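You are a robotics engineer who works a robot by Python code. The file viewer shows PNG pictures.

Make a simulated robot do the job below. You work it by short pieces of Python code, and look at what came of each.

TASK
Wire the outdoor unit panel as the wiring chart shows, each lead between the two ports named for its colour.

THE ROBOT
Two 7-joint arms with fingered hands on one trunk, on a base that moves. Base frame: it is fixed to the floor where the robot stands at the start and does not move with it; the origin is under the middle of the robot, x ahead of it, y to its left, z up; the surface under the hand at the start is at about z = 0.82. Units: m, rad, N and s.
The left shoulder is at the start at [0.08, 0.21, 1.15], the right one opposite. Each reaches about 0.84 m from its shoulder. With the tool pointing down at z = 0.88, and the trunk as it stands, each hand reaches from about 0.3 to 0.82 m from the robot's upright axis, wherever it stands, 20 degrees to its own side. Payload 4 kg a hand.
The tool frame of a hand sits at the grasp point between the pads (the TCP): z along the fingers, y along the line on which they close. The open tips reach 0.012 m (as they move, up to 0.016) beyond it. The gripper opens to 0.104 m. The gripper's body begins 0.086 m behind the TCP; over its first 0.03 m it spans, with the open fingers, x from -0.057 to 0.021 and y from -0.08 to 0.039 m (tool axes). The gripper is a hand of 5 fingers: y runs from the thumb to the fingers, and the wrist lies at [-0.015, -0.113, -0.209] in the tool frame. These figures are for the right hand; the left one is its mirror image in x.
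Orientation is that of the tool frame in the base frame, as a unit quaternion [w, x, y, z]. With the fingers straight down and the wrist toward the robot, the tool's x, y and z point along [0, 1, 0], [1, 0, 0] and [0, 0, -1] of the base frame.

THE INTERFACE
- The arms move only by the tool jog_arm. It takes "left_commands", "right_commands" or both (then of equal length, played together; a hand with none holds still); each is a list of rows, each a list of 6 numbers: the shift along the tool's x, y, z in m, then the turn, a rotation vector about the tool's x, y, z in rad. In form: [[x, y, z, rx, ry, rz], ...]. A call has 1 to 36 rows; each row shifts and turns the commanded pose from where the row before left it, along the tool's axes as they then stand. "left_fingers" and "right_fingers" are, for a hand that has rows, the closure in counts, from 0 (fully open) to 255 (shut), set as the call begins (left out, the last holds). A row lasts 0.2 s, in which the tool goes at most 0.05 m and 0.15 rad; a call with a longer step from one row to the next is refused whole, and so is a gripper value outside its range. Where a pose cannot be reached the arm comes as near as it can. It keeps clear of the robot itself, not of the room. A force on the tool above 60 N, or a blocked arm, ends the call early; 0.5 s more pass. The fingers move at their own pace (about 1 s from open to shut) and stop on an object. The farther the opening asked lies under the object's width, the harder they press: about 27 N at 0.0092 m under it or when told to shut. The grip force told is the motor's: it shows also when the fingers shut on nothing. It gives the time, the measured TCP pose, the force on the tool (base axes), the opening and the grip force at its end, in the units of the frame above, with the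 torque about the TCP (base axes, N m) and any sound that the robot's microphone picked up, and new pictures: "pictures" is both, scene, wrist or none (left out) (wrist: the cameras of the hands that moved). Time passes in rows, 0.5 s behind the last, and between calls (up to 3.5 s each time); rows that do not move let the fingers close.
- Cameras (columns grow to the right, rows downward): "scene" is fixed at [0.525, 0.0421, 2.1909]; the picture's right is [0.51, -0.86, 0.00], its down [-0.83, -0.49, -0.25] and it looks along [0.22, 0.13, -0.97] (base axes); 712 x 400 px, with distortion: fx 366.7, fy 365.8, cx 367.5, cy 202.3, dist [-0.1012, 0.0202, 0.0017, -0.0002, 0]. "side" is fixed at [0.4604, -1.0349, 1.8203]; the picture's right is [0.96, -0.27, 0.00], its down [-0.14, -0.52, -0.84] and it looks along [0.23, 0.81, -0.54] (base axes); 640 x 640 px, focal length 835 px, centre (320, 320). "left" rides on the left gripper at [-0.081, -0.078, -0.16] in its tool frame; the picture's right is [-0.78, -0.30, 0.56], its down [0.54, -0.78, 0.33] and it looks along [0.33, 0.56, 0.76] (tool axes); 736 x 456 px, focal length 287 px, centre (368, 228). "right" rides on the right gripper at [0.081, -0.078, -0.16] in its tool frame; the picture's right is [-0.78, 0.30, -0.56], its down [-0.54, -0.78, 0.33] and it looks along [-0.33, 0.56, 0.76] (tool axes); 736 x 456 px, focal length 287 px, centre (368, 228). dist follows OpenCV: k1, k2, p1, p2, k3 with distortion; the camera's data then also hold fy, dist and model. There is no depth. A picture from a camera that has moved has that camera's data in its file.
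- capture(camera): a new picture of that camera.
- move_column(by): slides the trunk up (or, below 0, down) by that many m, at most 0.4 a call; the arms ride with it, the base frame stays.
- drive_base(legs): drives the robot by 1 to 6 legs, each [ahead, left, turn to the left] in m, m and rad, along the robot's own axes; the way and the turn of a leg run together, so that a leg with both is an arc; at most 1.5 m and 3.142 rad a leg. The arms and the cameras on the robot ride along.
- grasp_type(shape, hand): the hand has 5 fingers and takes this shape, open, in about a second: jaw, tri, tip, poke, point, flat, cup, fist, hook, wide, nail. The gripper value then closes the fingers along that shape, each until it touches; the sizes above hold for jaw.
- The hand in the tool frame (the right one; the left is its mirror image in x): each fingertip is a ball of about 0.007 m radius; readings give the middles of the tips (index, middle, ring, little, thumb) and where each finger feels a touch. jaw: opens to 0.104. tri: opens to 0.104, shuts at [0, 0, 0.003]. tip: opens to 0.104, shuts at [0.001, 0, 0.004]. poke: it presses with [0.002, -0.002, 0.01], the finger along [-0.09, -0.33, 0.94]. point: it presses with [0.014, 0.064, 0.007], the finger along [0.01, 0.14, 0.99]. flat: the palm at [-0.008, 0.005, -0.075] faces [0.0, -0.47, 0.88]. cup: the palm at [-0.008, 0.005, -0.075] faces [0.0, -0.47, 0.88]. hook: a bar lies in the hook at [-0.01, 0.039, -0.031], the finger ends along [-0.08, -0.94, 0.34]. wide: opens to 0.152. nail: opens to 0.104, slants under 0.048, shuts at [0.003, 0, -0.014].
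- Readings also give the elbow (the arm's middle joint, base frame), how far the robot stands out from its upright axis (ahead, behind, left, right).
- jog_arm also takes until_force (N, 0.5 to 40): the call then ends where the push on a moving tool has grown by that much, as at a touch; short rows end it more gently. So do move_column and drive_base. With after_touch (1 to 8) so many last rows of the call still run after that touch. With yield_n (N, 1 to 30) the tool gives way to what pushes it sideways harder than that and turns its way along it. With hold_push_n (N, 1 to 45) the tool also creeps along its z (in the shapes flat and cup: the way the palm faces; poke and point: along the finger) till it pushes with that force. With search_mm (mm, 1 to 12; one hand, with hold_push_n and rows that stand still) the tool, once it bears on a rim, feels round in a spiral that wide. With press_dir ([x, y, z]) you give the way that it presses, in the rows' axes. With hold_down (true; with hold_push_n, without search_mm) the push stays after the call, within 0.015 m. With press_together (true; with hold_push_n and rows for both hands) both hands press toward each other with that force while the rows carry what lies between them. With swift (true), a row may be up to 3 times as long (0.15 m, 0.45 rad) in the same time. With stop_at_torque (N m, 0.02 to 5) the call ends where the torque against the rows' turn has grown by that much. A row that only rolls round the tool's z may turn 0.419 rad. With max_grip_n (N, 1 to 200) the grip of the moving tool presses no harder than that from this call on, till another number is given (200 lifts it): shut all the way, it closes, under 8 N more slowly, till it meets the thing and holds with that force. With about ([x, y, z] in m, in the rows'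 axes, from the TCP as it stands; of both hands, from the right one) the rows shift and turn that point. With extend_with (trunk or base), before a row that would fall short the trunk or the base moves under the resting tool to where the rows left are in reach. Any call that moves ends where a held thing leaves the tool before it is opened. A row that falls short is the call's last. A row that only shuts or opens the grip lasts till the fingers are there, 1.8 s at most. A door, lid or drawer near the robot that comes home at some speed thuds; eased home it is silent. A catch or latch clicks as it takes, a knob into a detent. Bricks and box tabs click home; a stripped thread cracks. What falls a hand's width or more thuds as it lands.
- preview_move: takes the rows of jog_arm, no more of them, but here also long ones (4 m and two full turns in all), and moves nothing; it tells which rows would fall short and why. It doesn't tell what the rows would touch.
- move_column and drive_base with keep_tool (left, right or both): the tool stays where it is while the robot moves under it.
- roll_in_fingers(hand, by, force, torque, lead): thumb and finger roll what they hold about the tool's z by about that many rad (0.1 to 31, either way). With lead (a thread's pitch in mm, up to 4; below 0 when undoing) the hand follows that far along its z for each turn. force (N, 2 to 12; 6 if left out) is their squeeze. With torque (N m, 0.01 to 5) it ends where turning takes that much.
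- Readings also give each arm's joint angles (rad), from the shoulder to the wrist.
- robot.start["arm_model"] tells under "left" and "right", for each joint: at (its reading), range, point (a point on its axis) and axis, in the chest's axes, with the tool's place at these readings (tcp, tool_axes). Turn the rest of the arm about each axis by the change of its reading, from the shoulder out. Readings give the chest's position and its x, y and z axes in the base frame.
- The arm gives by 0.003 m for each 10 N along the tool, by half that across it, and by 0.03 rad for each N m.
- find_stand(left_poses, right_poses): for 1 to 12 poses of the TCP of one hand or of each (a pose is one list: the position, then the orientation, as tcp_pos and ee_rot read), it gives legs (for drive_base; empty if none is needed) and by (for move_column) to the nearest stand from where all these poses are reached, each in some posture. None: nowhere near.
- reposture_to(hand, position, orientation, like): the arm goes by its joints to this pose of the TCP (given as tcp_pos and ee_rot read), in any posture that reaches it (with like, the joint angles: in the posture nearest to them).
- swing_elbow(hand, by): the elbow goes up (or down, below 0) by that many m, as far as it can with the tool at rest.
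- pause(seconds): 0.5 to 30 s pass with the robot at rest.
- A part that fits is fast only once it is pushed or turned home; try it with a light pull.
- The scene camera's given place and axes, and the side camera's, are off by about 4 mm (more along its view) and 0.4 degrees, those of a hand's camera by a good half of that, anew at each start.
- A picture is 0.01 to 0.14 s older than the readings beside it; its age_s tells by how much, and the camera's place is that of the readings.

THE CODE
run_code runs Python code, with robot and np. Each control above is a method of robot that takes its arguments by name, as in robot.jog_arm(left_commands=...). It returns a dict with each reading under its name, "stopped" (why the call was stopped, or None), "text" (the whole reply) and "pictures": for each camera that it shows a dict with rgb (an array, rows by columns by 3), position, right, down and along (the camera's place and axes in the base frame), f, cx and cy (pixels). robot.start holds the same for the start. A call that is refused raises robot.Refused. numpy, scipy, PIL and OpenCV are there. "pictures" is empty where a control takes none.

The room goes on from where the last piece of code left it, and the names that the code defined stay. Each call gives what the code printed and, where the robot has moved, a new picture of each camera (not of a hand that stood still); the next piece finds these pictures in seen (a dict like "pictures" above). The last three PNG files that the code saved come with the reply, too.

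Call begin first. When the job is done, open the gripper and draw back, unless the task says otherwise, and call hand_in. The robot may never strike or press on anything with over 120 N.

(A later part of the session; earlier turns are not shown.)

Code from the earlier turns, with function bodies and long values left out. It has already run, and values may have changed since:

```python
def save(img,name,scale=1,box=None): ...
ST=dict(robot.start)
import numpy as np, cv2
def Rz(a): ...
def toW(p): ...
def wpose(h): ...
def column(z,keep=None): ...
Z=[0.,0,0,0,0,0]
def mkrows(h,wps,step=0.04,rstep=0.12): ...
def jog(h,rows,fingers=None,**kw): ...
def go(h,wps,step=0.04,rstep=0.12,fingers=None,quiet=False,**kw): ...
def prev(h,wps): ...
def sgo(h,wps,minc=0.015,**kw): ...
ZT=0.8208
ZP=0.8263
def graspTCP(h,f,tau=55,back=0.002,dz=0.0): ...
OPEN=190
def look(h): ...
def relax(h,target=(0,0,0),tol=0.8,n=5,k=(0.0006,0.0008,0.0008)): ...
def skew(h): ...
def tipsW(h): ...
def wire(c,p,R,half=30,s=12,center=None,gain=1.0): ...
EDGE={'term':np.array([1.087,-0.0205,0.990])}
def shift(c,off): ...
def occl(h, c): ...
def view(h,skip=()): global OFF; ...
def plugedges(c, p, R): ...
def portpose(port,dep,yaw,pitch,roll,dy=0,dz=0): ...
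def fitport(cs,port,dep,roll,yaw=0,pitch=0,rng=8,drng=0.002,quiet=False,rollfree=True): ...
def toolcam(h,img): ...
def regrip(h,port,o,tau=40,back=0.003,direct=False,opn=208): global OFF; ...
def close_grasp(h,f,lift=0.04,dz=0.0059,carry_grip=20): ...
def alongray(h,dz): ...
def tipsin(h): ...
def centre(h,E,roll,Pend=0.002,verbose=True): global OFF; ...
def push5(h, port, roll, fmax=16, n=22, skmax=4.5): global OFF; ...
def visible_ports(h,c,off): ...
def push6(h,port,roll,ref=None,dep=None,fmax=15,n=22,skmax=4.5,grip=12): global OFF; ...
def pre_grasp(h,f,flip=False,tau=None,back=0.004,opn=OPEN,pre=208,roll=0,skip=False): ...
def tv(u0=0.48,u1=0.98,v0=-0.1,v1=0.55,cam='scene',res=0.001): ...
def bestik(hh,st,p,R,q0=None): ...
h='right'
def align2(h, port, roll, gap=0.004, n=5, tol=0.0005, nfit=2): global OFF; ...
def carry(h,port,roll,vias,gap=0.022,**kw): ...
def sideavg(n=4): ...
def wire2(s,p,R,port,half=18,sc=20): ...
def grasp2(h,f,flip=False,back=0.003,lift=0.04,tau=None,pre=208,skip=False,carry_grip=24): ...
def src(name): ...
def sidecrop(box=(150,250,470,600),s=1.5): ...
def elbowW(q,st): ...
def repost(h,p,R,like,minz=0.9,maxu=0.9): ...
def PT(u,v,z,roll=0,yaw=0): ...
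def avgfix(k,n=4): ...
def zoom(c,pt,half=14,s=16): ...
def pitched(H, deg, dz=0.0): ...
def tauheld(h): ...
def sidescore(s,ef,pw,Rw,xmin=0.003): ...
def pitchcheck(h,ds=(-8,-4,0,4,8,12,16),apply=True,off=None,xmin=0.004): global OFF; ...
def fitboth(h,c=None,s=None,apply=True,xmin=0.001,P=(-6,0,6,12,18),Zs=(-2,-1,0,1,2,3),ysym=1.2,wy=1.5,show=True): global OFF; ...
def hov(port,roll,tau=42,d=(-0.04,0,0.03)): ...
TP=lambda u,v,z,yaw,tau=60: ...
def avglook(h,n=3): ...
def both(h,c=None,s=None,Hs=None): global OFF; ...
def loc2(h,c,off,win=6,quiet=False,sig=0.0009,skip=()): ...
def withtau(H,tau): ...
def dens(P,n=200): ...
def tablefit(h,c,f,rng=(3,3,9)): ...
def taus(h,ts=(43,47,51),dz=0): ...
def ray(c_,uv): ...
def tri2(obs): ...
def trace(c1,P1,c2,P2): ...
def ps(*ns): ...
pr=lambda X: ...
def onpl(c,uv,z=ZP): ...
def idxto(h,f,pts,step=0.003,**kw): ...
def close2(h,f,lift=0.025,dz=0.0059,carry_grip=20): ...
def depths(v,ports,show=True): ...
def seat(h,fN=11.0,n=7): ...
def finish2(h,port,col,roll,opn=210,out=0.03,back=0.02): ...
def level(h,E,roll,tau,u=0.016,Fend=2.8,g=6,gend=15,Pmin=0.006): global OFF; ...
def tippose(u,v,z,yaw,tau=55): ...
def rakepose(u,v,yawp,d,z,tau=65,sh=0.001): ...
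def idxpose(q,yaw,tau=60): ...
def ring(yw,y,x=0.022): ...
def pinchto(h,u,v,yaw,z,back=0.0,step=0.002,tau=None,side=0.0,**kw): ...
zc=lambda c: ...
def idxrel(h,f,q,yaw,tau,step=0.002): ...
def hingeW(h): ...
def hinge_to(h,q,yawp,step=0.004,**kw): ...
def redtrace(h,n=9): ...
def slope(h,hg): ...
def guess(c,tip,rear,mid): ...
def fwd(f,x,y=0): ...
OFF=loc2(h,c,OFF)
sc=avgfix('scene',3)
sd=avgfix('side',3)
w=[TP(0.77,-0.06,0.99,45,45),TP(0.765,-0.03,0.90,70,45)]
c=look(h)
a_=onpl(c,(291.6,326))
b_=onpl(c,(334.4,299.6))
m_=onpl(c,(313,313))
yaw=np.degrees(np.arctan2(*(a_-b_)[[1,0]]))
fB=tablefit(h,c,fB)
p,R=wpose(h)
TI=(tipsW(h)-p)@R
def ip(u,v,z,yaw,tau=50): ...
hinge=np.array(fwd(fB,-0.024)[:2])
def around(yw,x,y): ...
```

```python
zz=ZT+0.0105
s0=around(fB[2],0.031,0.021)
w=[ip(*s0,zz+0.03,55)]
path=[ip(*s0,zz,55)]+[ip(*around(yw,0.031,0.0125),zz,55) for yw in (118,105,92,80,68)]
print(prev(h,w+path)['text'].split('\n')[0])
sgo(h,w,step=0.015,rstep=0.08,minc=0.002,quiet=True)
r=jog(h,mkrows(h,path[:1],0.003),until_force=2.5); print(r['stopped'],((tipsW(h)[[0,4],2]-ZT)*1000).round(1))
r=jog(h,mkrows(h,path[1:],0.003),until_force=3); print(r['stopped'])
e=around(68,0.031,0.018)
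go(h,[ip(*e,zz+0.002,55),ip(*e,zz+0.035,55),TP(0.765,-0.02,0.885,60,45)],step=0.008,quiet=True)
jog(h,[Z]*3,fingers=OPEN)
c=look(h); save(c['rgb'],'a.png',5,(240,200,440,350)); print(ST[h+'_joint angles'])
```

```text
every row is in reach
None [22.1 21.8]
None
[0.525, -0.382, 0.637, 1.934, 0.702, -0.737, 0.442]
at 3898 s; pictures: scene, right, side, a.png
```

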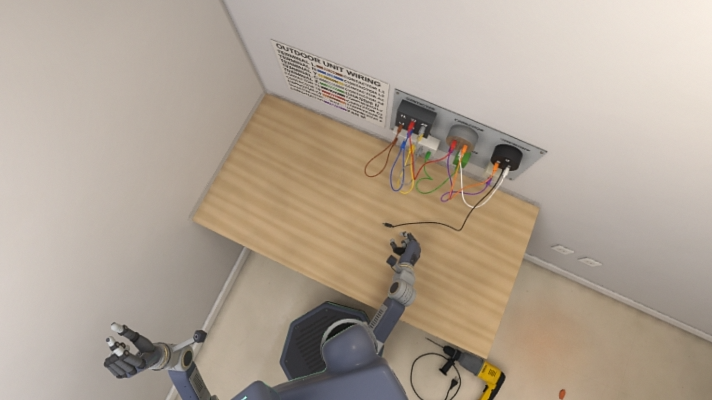

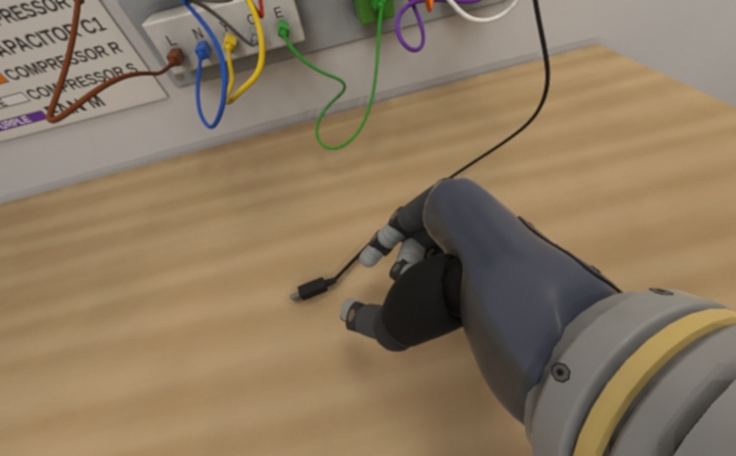

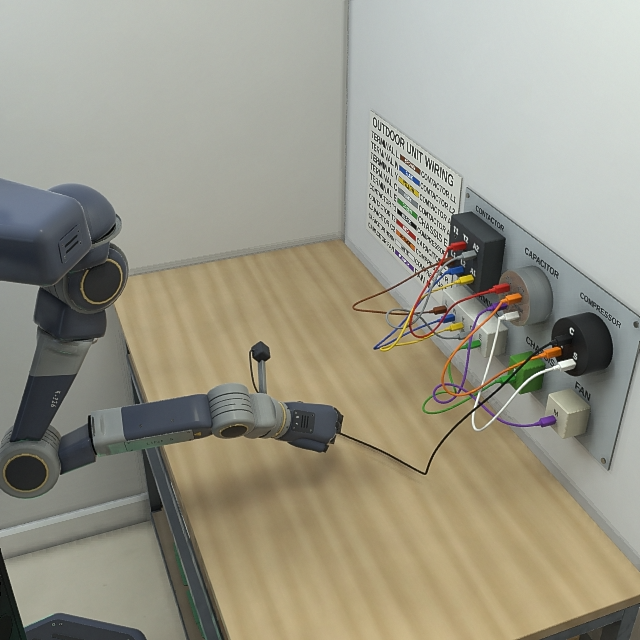

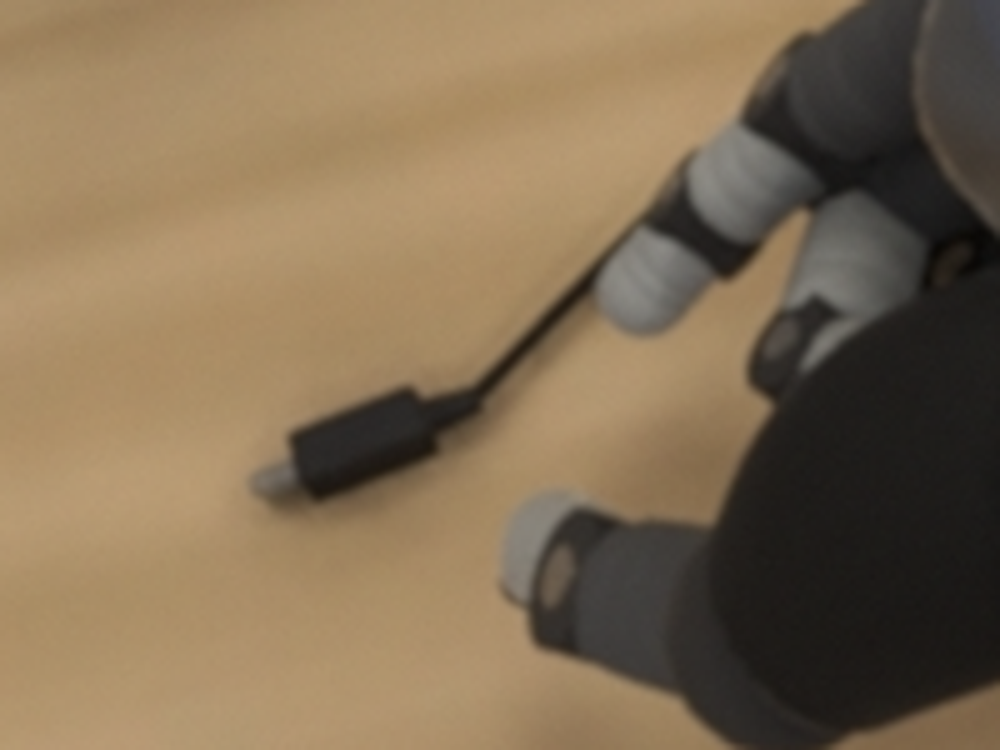

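```python
def fitB(c,tip,rear):
    a_=onpl(c,tip); b_=onpl(c,rear); m_=a_+(b_-a_)*0.48
    f=(m_[0],m_[1],np.degrees(np.arctan2(*(a_-b_)[[1,0]]))); return tablefit(h,c,f)
fB=fitB(c,(290,297),(336,280)); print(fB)
p,R=graspTCP(h,fB,45,0.004)
print(prev(h,[(p+[0,0,0.03],R),(p,R)])['text'].split('\n')[0])
ps('mkrows'); ps('jog')
```

```text
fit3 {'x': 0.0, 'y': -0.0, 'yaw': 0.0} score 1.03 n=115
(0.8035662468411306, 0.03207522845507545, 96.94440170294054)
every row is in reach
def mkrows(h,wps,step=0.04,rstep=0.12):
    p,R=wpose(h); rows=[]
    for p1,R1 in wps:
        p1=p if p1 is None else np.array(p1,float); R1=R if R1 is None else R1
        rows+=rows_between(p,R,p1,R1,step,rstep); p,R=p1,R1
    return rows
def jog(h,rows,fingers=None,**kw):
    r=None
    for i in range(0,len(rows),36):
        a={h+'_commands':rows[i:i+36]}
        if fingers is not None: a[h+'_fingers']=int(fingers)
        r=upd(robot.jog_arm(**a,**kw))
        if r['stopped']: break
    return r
at 3898 s; pictures: scene, side
```

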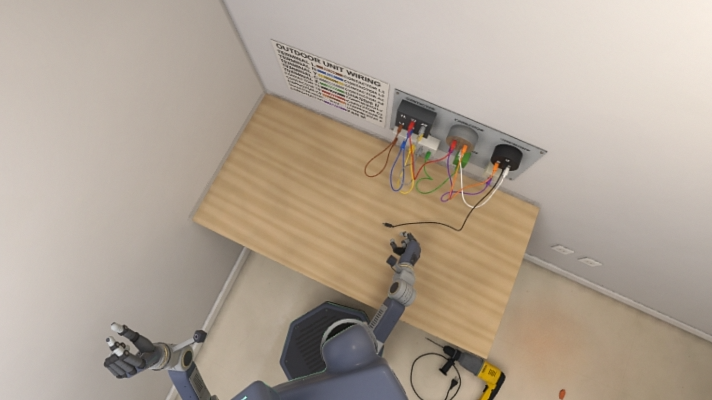

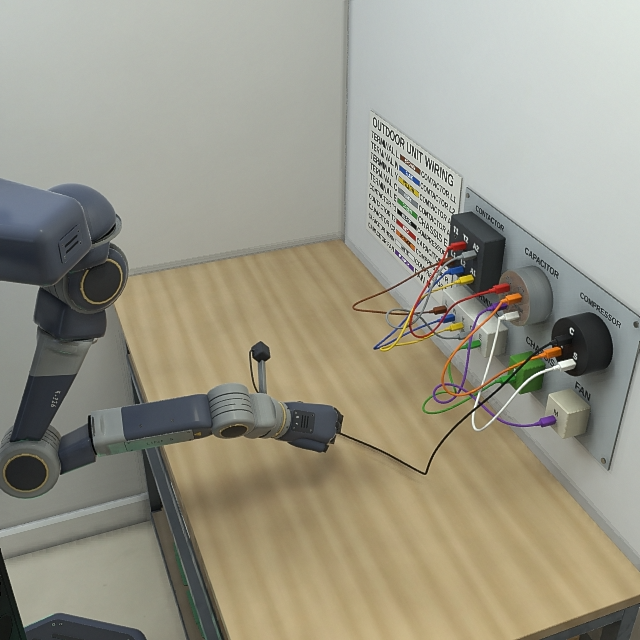

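```python
p,R=graspTCP(h,fB,45,0.004)
sgo(h,[(p+R@[0,0,-0.03]+[0,0,0.02],R)],minc=0.002,quiet=True,fingers=OPEN)
c=look(h); fB=tablefit(h,c,fB); print(fB,ST[h+'_joint angles'],toW(ST[h+'_elbow']).round(2))
pre_grasp(h,fB,back=0.004,pre=207)
relax(h,target=(0,0,1.0))
c=look(h); fB=tablefit(h,c,fB); print(fB)
RB=Rz(np.radians(fB[2]))
print('tips in B',((tipsW(h)-[fB[0],fB[1],ZT])@RB*1000).round(1)[[0,4]])
save(c['rgb'],'a.png',6,(290,220,450,350))
```

```text
fit3 {'x': -0.1, 'y': 0.1, 'yaw': -0.2} score 0.98 n=54
(0.8030610188758105, 0.03040032731376014, 96.95660901907605) [0.635, 0.33, 1.021, 1.461, 0.688, -1.599, -0.483] [0.49 0.03 0.97]
touch 1.7/0.3N 1.5/0.9N 1.6/2.6N {4: [-1.0, 1.0, -9.0]} tips z [8.6 9.3]
fit3 {'x': -0.0, 'y': -0.0, 'yaw': 0.2} score 0.89 n=74
(0.802924636564871, 0.029636014841502783, 99.24416435938481)
tips in B [[ -3.  -15.9   8.9]
 [ -3.5  17.7  10. ]]
at 3912 s; pictures: scene, right, side, a.png
```

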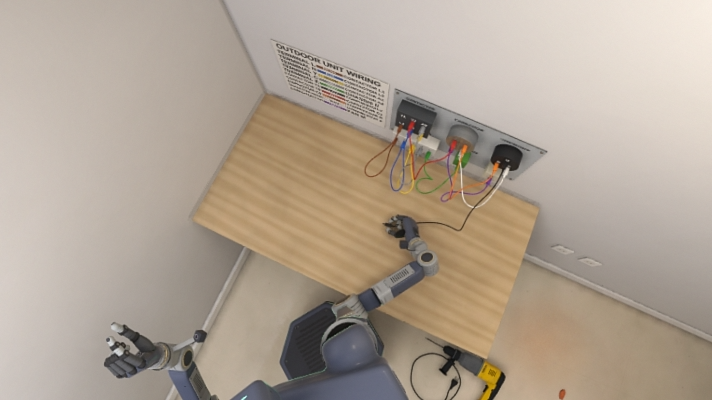

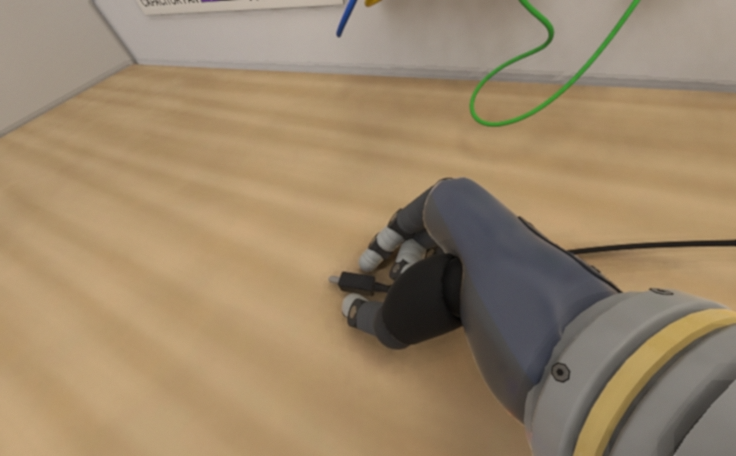

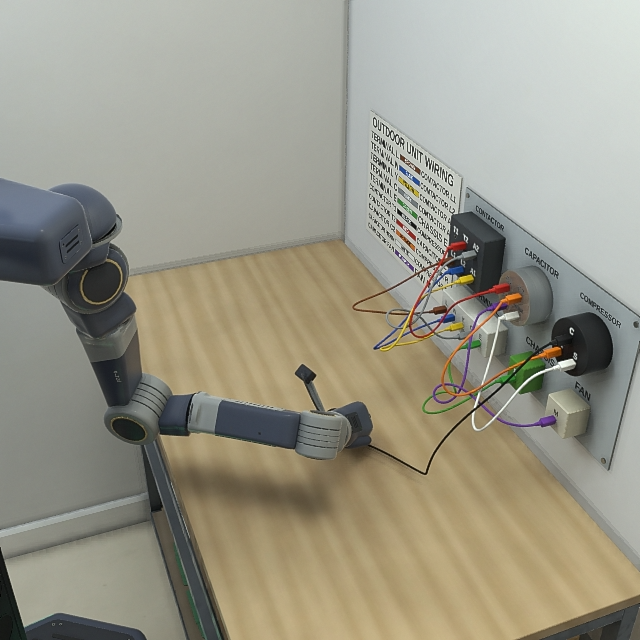

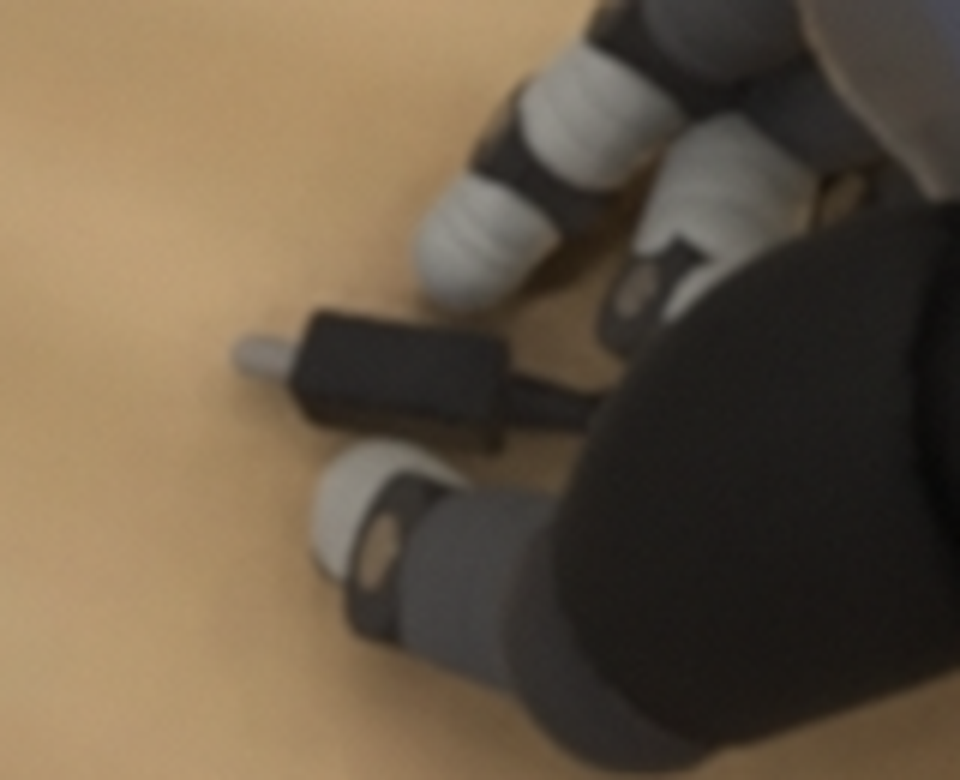

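```python
save(close2(h,fB,lift=0.02),'a.png'); print(tipsin(h))
w=[PT(0.80,0.02,0.90,0,90),PT(0.78,-0.02,0.96,0,60),PT(0.78,-0.04,1.0,0,30),PT(0.80,-0.06,1.08,0,10)]
print(prev(h,w)['text'].split('\n')[0])
```

```text
fit3 {'x': -0.2, 'y': 0.7, 'yaw': 2.4} score 0.91 n=48
fit3 {'x': -0.0, 'y': 0.0, 'yaw': -0.1} score 0.92 n=48
fit3 {'x': 0.0, 'y': -0.1, 'yaw': 0.5} score 1.00 n=47
e 0.3 F [ 0.1 -0.2  0. ] g 20 tips in plug frame mm [[-2.4, -10.2, 3.9], [-2.1, 10.1, 3.4]]
[[-2.4, -10.2, 3.9], [-2.1, 10.1, 3.4]]
every row is in reach
at 3917 s; pictures: scene, right, side, a.png
```

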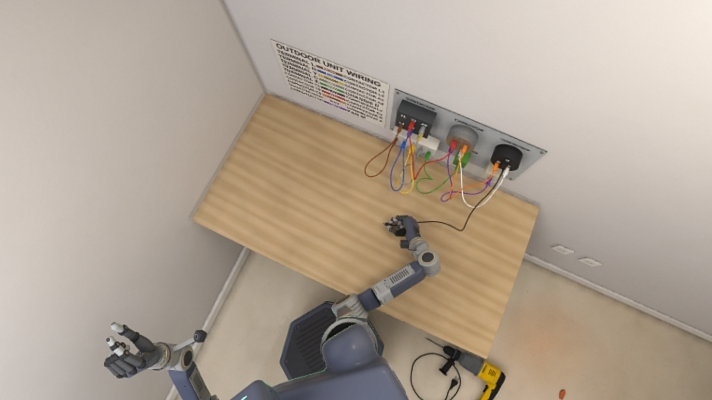

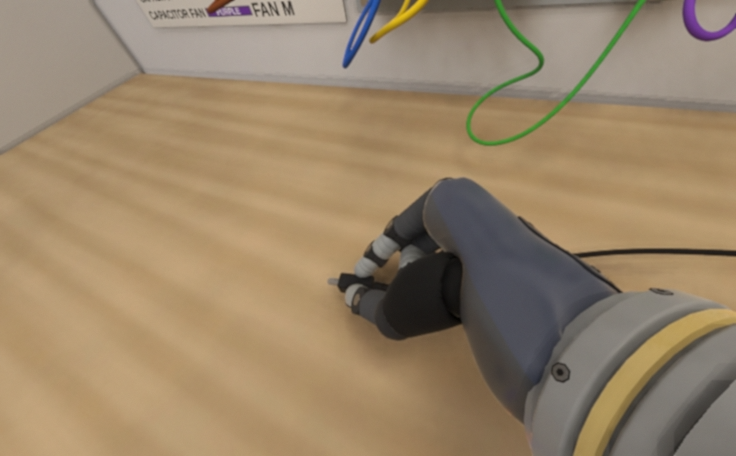

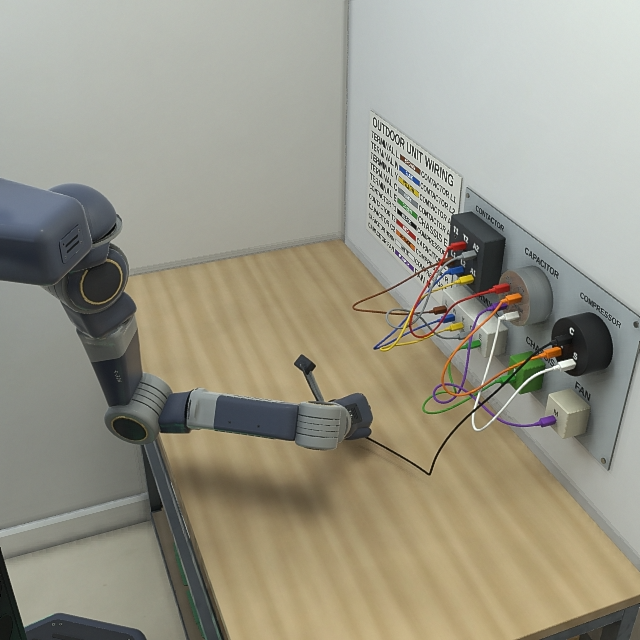

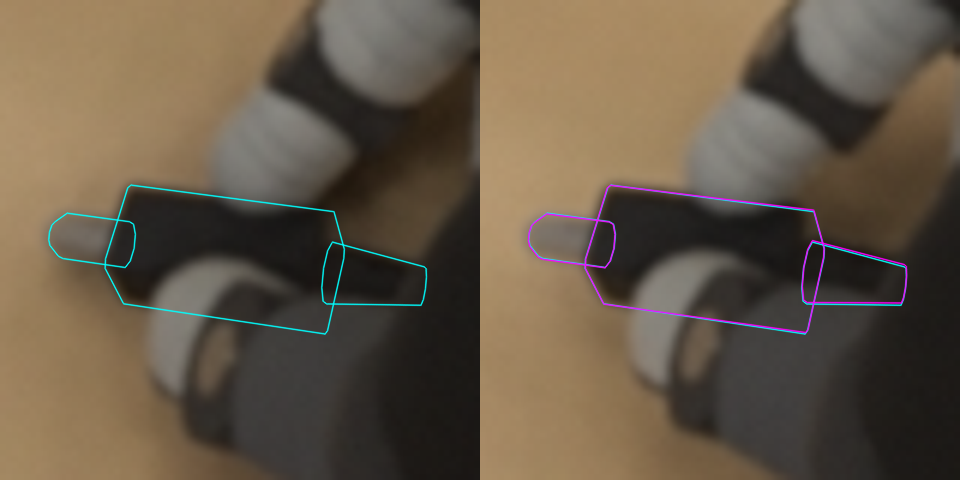

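```python
sgo(h,w[:2],step=0.015,rstep=0.08,minc=0.002,quiet=True); print(ST[h+'_joint angles'],toW(ST[h+'_elbow']).round(2))
t=prev(h,w[2:])['text'].split('\n')[0]; print(t)
if t.startswith('every'):
    sgo(h,w[2:],step=0.015,rstep=0.08,minc=0.002,quiet=True); print(ST[h+'_joint angles'],toW(ST[h+'_elbow']).round(2))
save(fitboth(h,apply=True,P=(-6,0,6,12),xmin=0.004),'a.png')
```

```text
[0.384, -0.271, 0.805, 2.143, 0.469, -1.007, 0.742] [ 0.32 -0.06  0.98]
every row is in reach
[0.365, 0.316, 0.398, 2.236, -0.829, -1.691, 1.454] [0.47 0.03 0.97]
NO PORTS []
  start 0 -1 cost -215.8 tau 47.5 [[-4.3, -9.3, 5.9], [-1.7, 11.5, 6.3]] tip [15.8 -3.1 24.8]
  start 0 -2 cost -216.9 tau 48.1 [[-4.4, -9.2, 5.9], [-1.5, 11.6, 6.5]] tip [15.9 -3.2 24.7]
  start -6 0 cost -216.1 tau 48.2 [[-4.3, -9.5, 5.5], [-1.6, 11.3, 6.8]] tip [15.9 -3.1 24.6]
at 3924 s; pictures: scene, right, side, a.png
```

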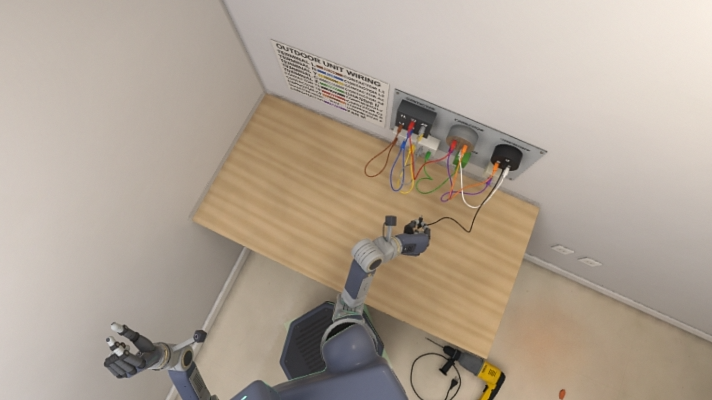

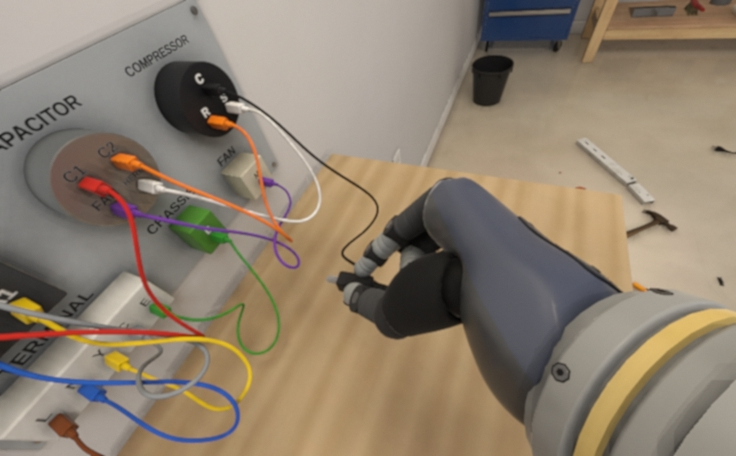

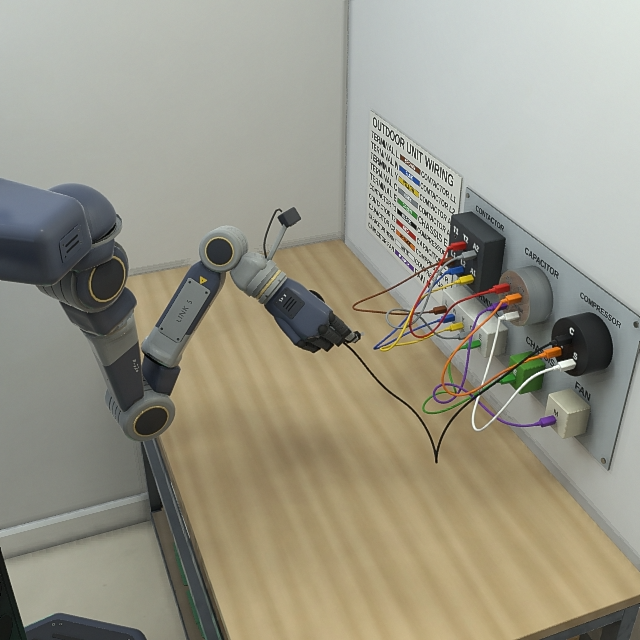

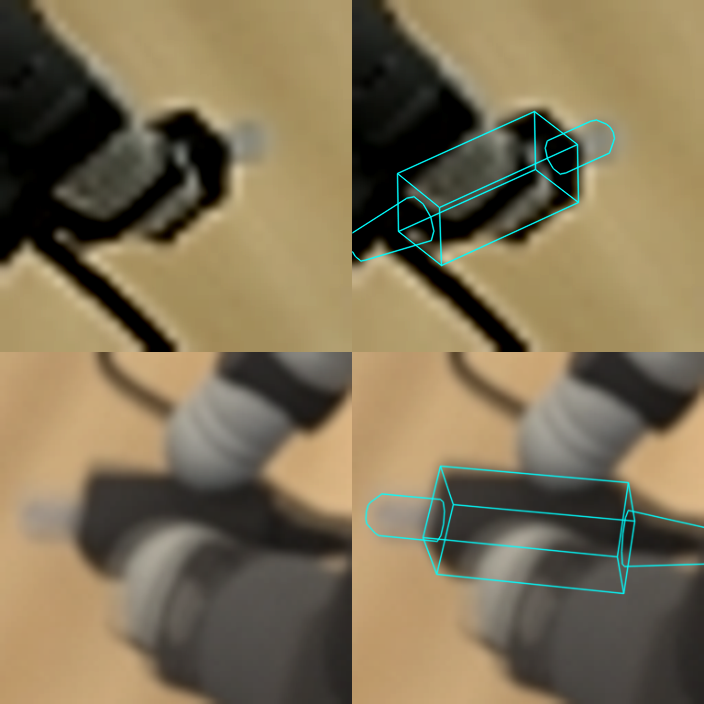

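```python
jog(h,[Z]*1,fingers=255,max_grip_n=14)
column(1.29)
w=[PT(0.86,-0.05,1.18,12,0),PT(0.95,-0.02,1.20,15,0),PT(1.02,-0.005,1.185,15,0)]
t=prev(h,w)['text'].split('\n')[0]; print(t)
sgo(h,w,step=0.015,rstep=0.08,minc=0.01,quiet=True)
print(ST[h+'_joint angles'],toW(ST[h+'_elbow']).round(2))
save(fitboth(h,apply=False,P=(-6,0,6),xmin=0.004),'a.png'); print(OFF,tipsin(h))
```

```text
every row is in reach
[0.435, 1.269, 0.602, 1.114, -1.189, -1.578, 1.756] [0.65 0.13 1.18]
  start 0 -1 cost -193.1 tau 47.0 [[-4.3, -10.0, 5.7], [-3.2, 11.7, 6.8]] tip [15.2 -1.2 25.9]
  start 0 -2 cost -193.0 tau 47.0 [[-4.4, -9.8, 5.6], [-3.0, 11.8, 7.0]] tip [15.1 -1.4 26. ]
  start -6 0 cost -192.9 tau 45.9 [[-4.4, -9.9, 5.6], [-3.2, 11.8, 6.2]] tip [15.1 -1.4 26. ]
[-0.0024 -0.0017  0.0014] [[-4.9, -10.0, 4.9], [-2.2, 11.6, 5.8]]
at 3932 s; pictures: scene, right, left, side, a.png
```

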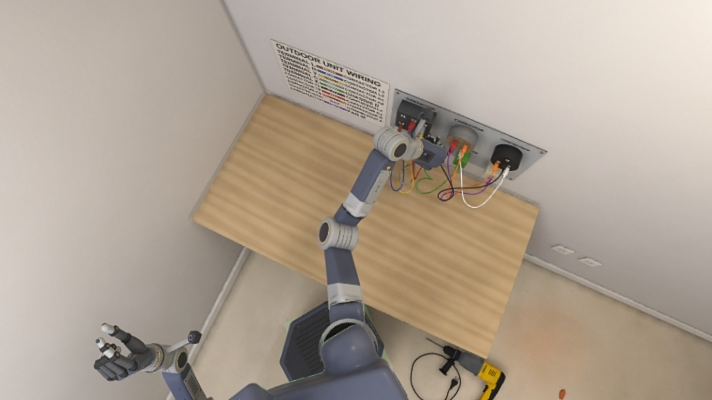

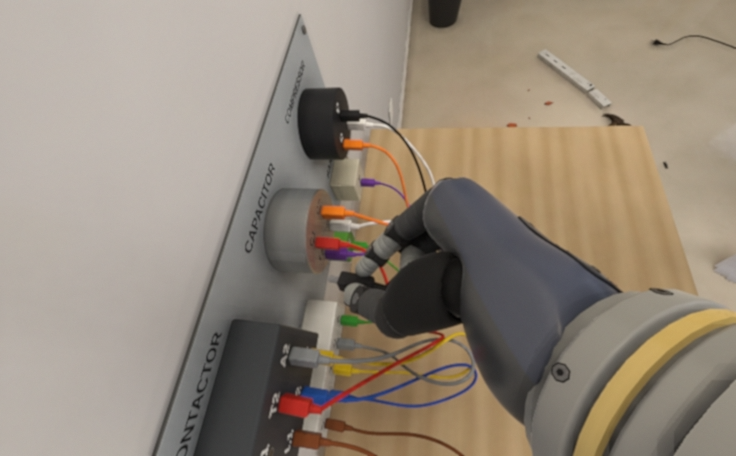

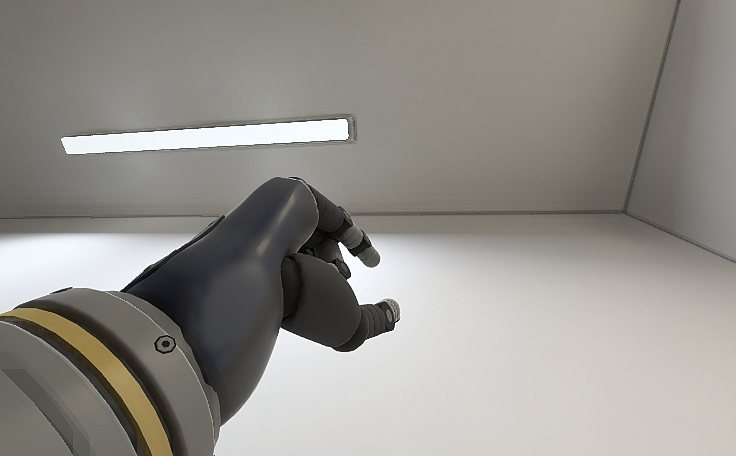

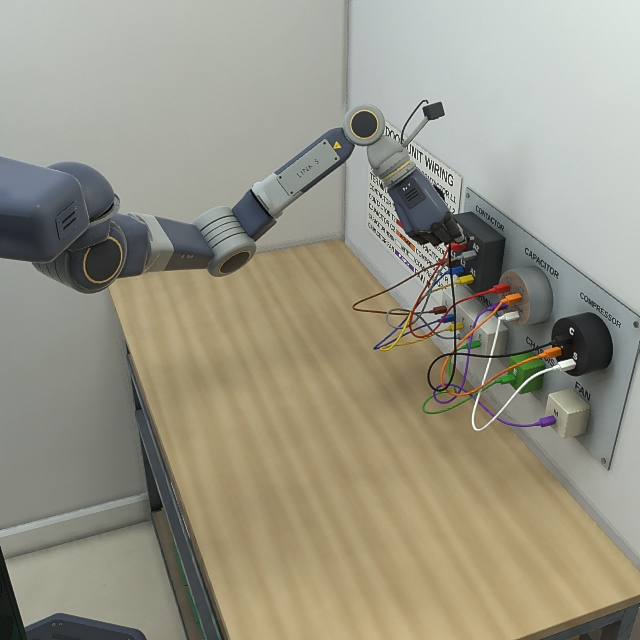

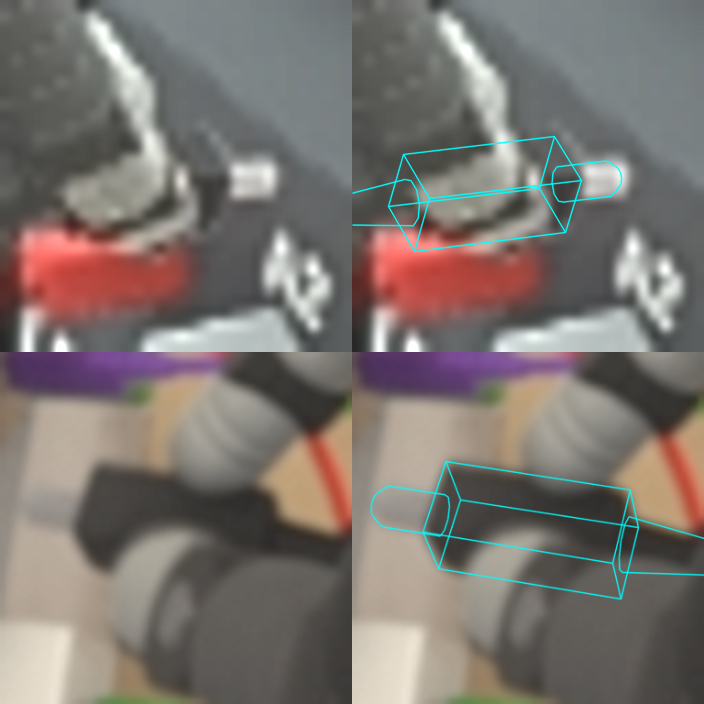

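```python
fitboth(h,apply=True,P=(0,),Zs=(-2,-1,0),xmin=0.004)
print(tipsin(h))
sgo(h,[PT(1.025,0.008,1.175,45,0)],step=0.015,rstep=0.08,minc=0.005,quiet=True)
print(ST[h+'_joint angles'])
save(centre(h,EDGE['con'],45,0.0026),'a.png')
```

```text
start 0 -1 cost -155.0 tau 47.9 [[-3.7, -8.1, 6.9], [-8.0, 12.1, 3.8]] tip [15.5 -0.4 26.1]
  start 0 -2 cost -155.4 tau 48.8 [[-3.7, -8.1, 7.0], [-7.9, 12.1, 4.5]] tip [15.6 -0.4 26.1]
  start 0 0 cost -155.2 tau 47.7 [[-3.8, -8.1, 6.7], [-8.0, 12.1, 3.8]] tip [15.5 -0.4 26.1]
[[-3.7, -8.1, 7.0], [-7.9, 12.1, 4.5]]
[0.503, 1.36, 0.892, 1.208, -0.826, -1.63, 1.625]
t=3938 stopped=stopped in row 2 (right hand): the held thing left the tool; the commanded pose is now the measured one | r p=[1.0269 0.0043 1.178 ] F=[ 1.  -0.4 -0.5] w=0.0000 g=8.2 heard: thud ; stopped in row 2 (right hand): the held thing left the tool; the commanded pose is now the measured one
 over edge [13.4 -0.1 12.4] [ 0.1 -0.2]
 over edge [12.5 -0.4  7.7] [ 0.1 -0.2]
off [-2.6 -1.8  0.2] sd [0.5 1.  1.6] rot [ 0.14  0.   -0.03] T1:0.95/0.3 T2:0.93/0.2
  -0.4/7.6/0.2N 0.1/7.1/-0.6N 0.3/5.2/-0.1N -0.3/4.8/-0.0N -0.0/3.5/-0.1N 0.5/2.9/2.0N  slid 2.1
fit3 {'x': 1.1, 'y': -1.4, 'yaw': -4.9} score 0.33 n=48
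 tips in plug frame mm [[-3.2, -1.4, 6.6], [-8.2, 6.9, 2.4]]
at 3964 s; pictures: scene, right, side, a.png
```

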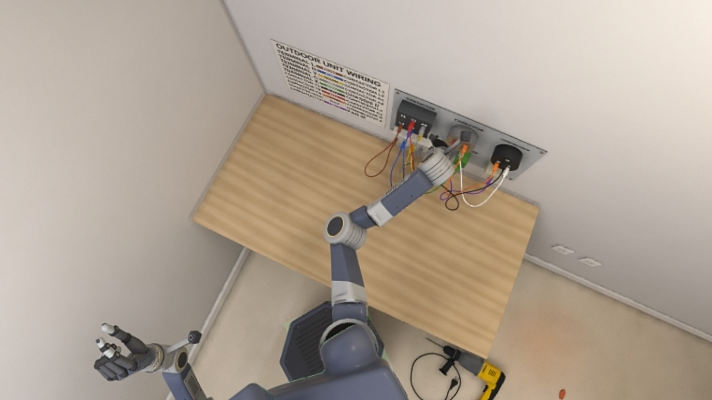

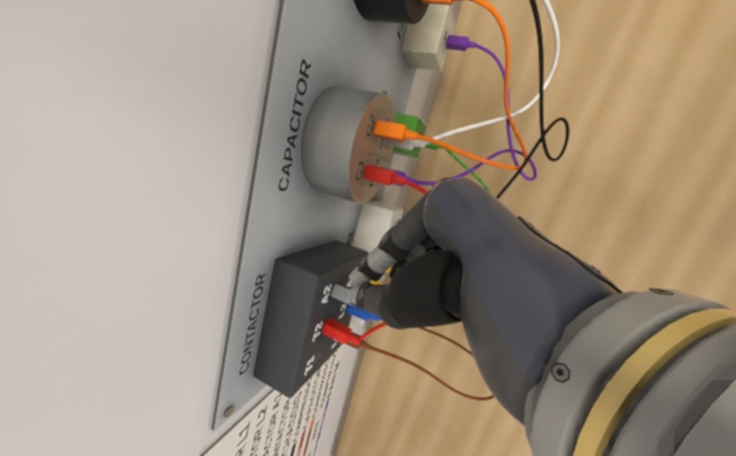

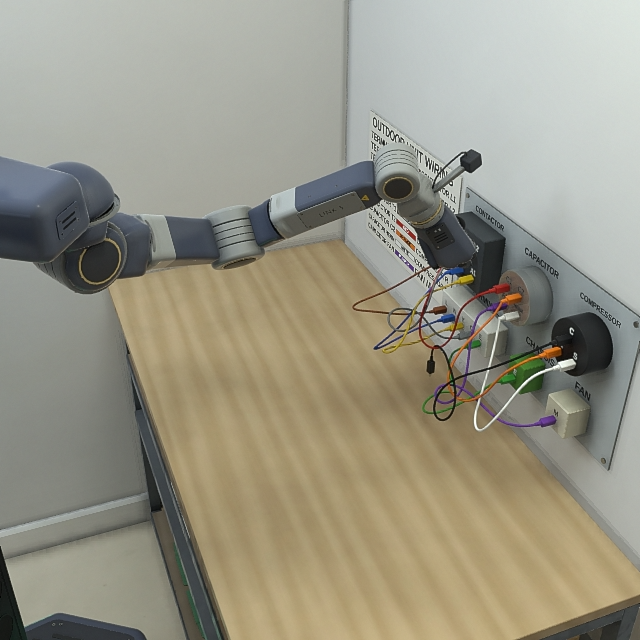

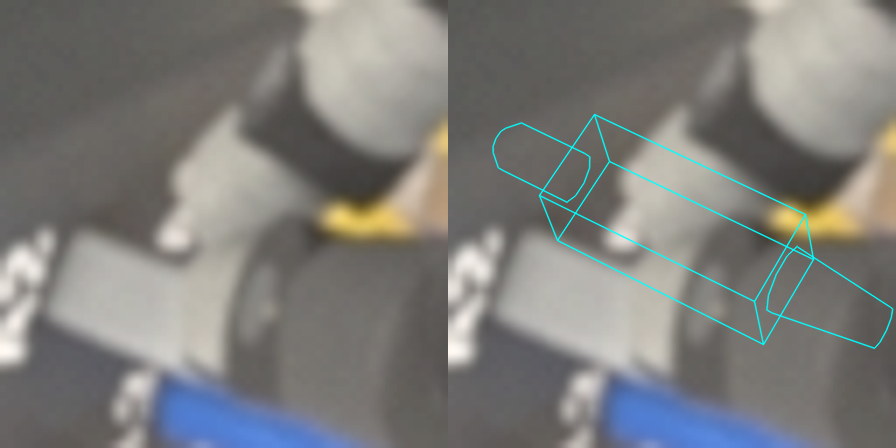

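```python
p,R=wpose(h)
sgo(h,[(p+[-0.03,0,0.035],R),TP(0.90,-0.03,1.19,0,45),TP(0.80,-0.06,1.10,15,45),TP(0.78,-0.04,1.02,20,45)],step=0.02,rstep=0.1,minc=0.003,quiet=True)
jog(h,[Z]*3,fingers=OPEN)
print(ST[h+'_joint angles'])
c=avglook(h,2); sc=avgfix('scene',3); sd=avgfix('side',3)
save(sc['rgb'],'a.png',6,(370,110,530,230))
save(sd['rgb'],'b.png',4,(340,220,620,460))
save(c['rgb'],'c.png',3,(0,0,440,400))
```

```text
[-0.016, -0.218, 0.717, 2.225, -0.513, -1.333, 1.761]
at 3975 s; pictures: scene, right, side, a.png, b.png, c.png
```

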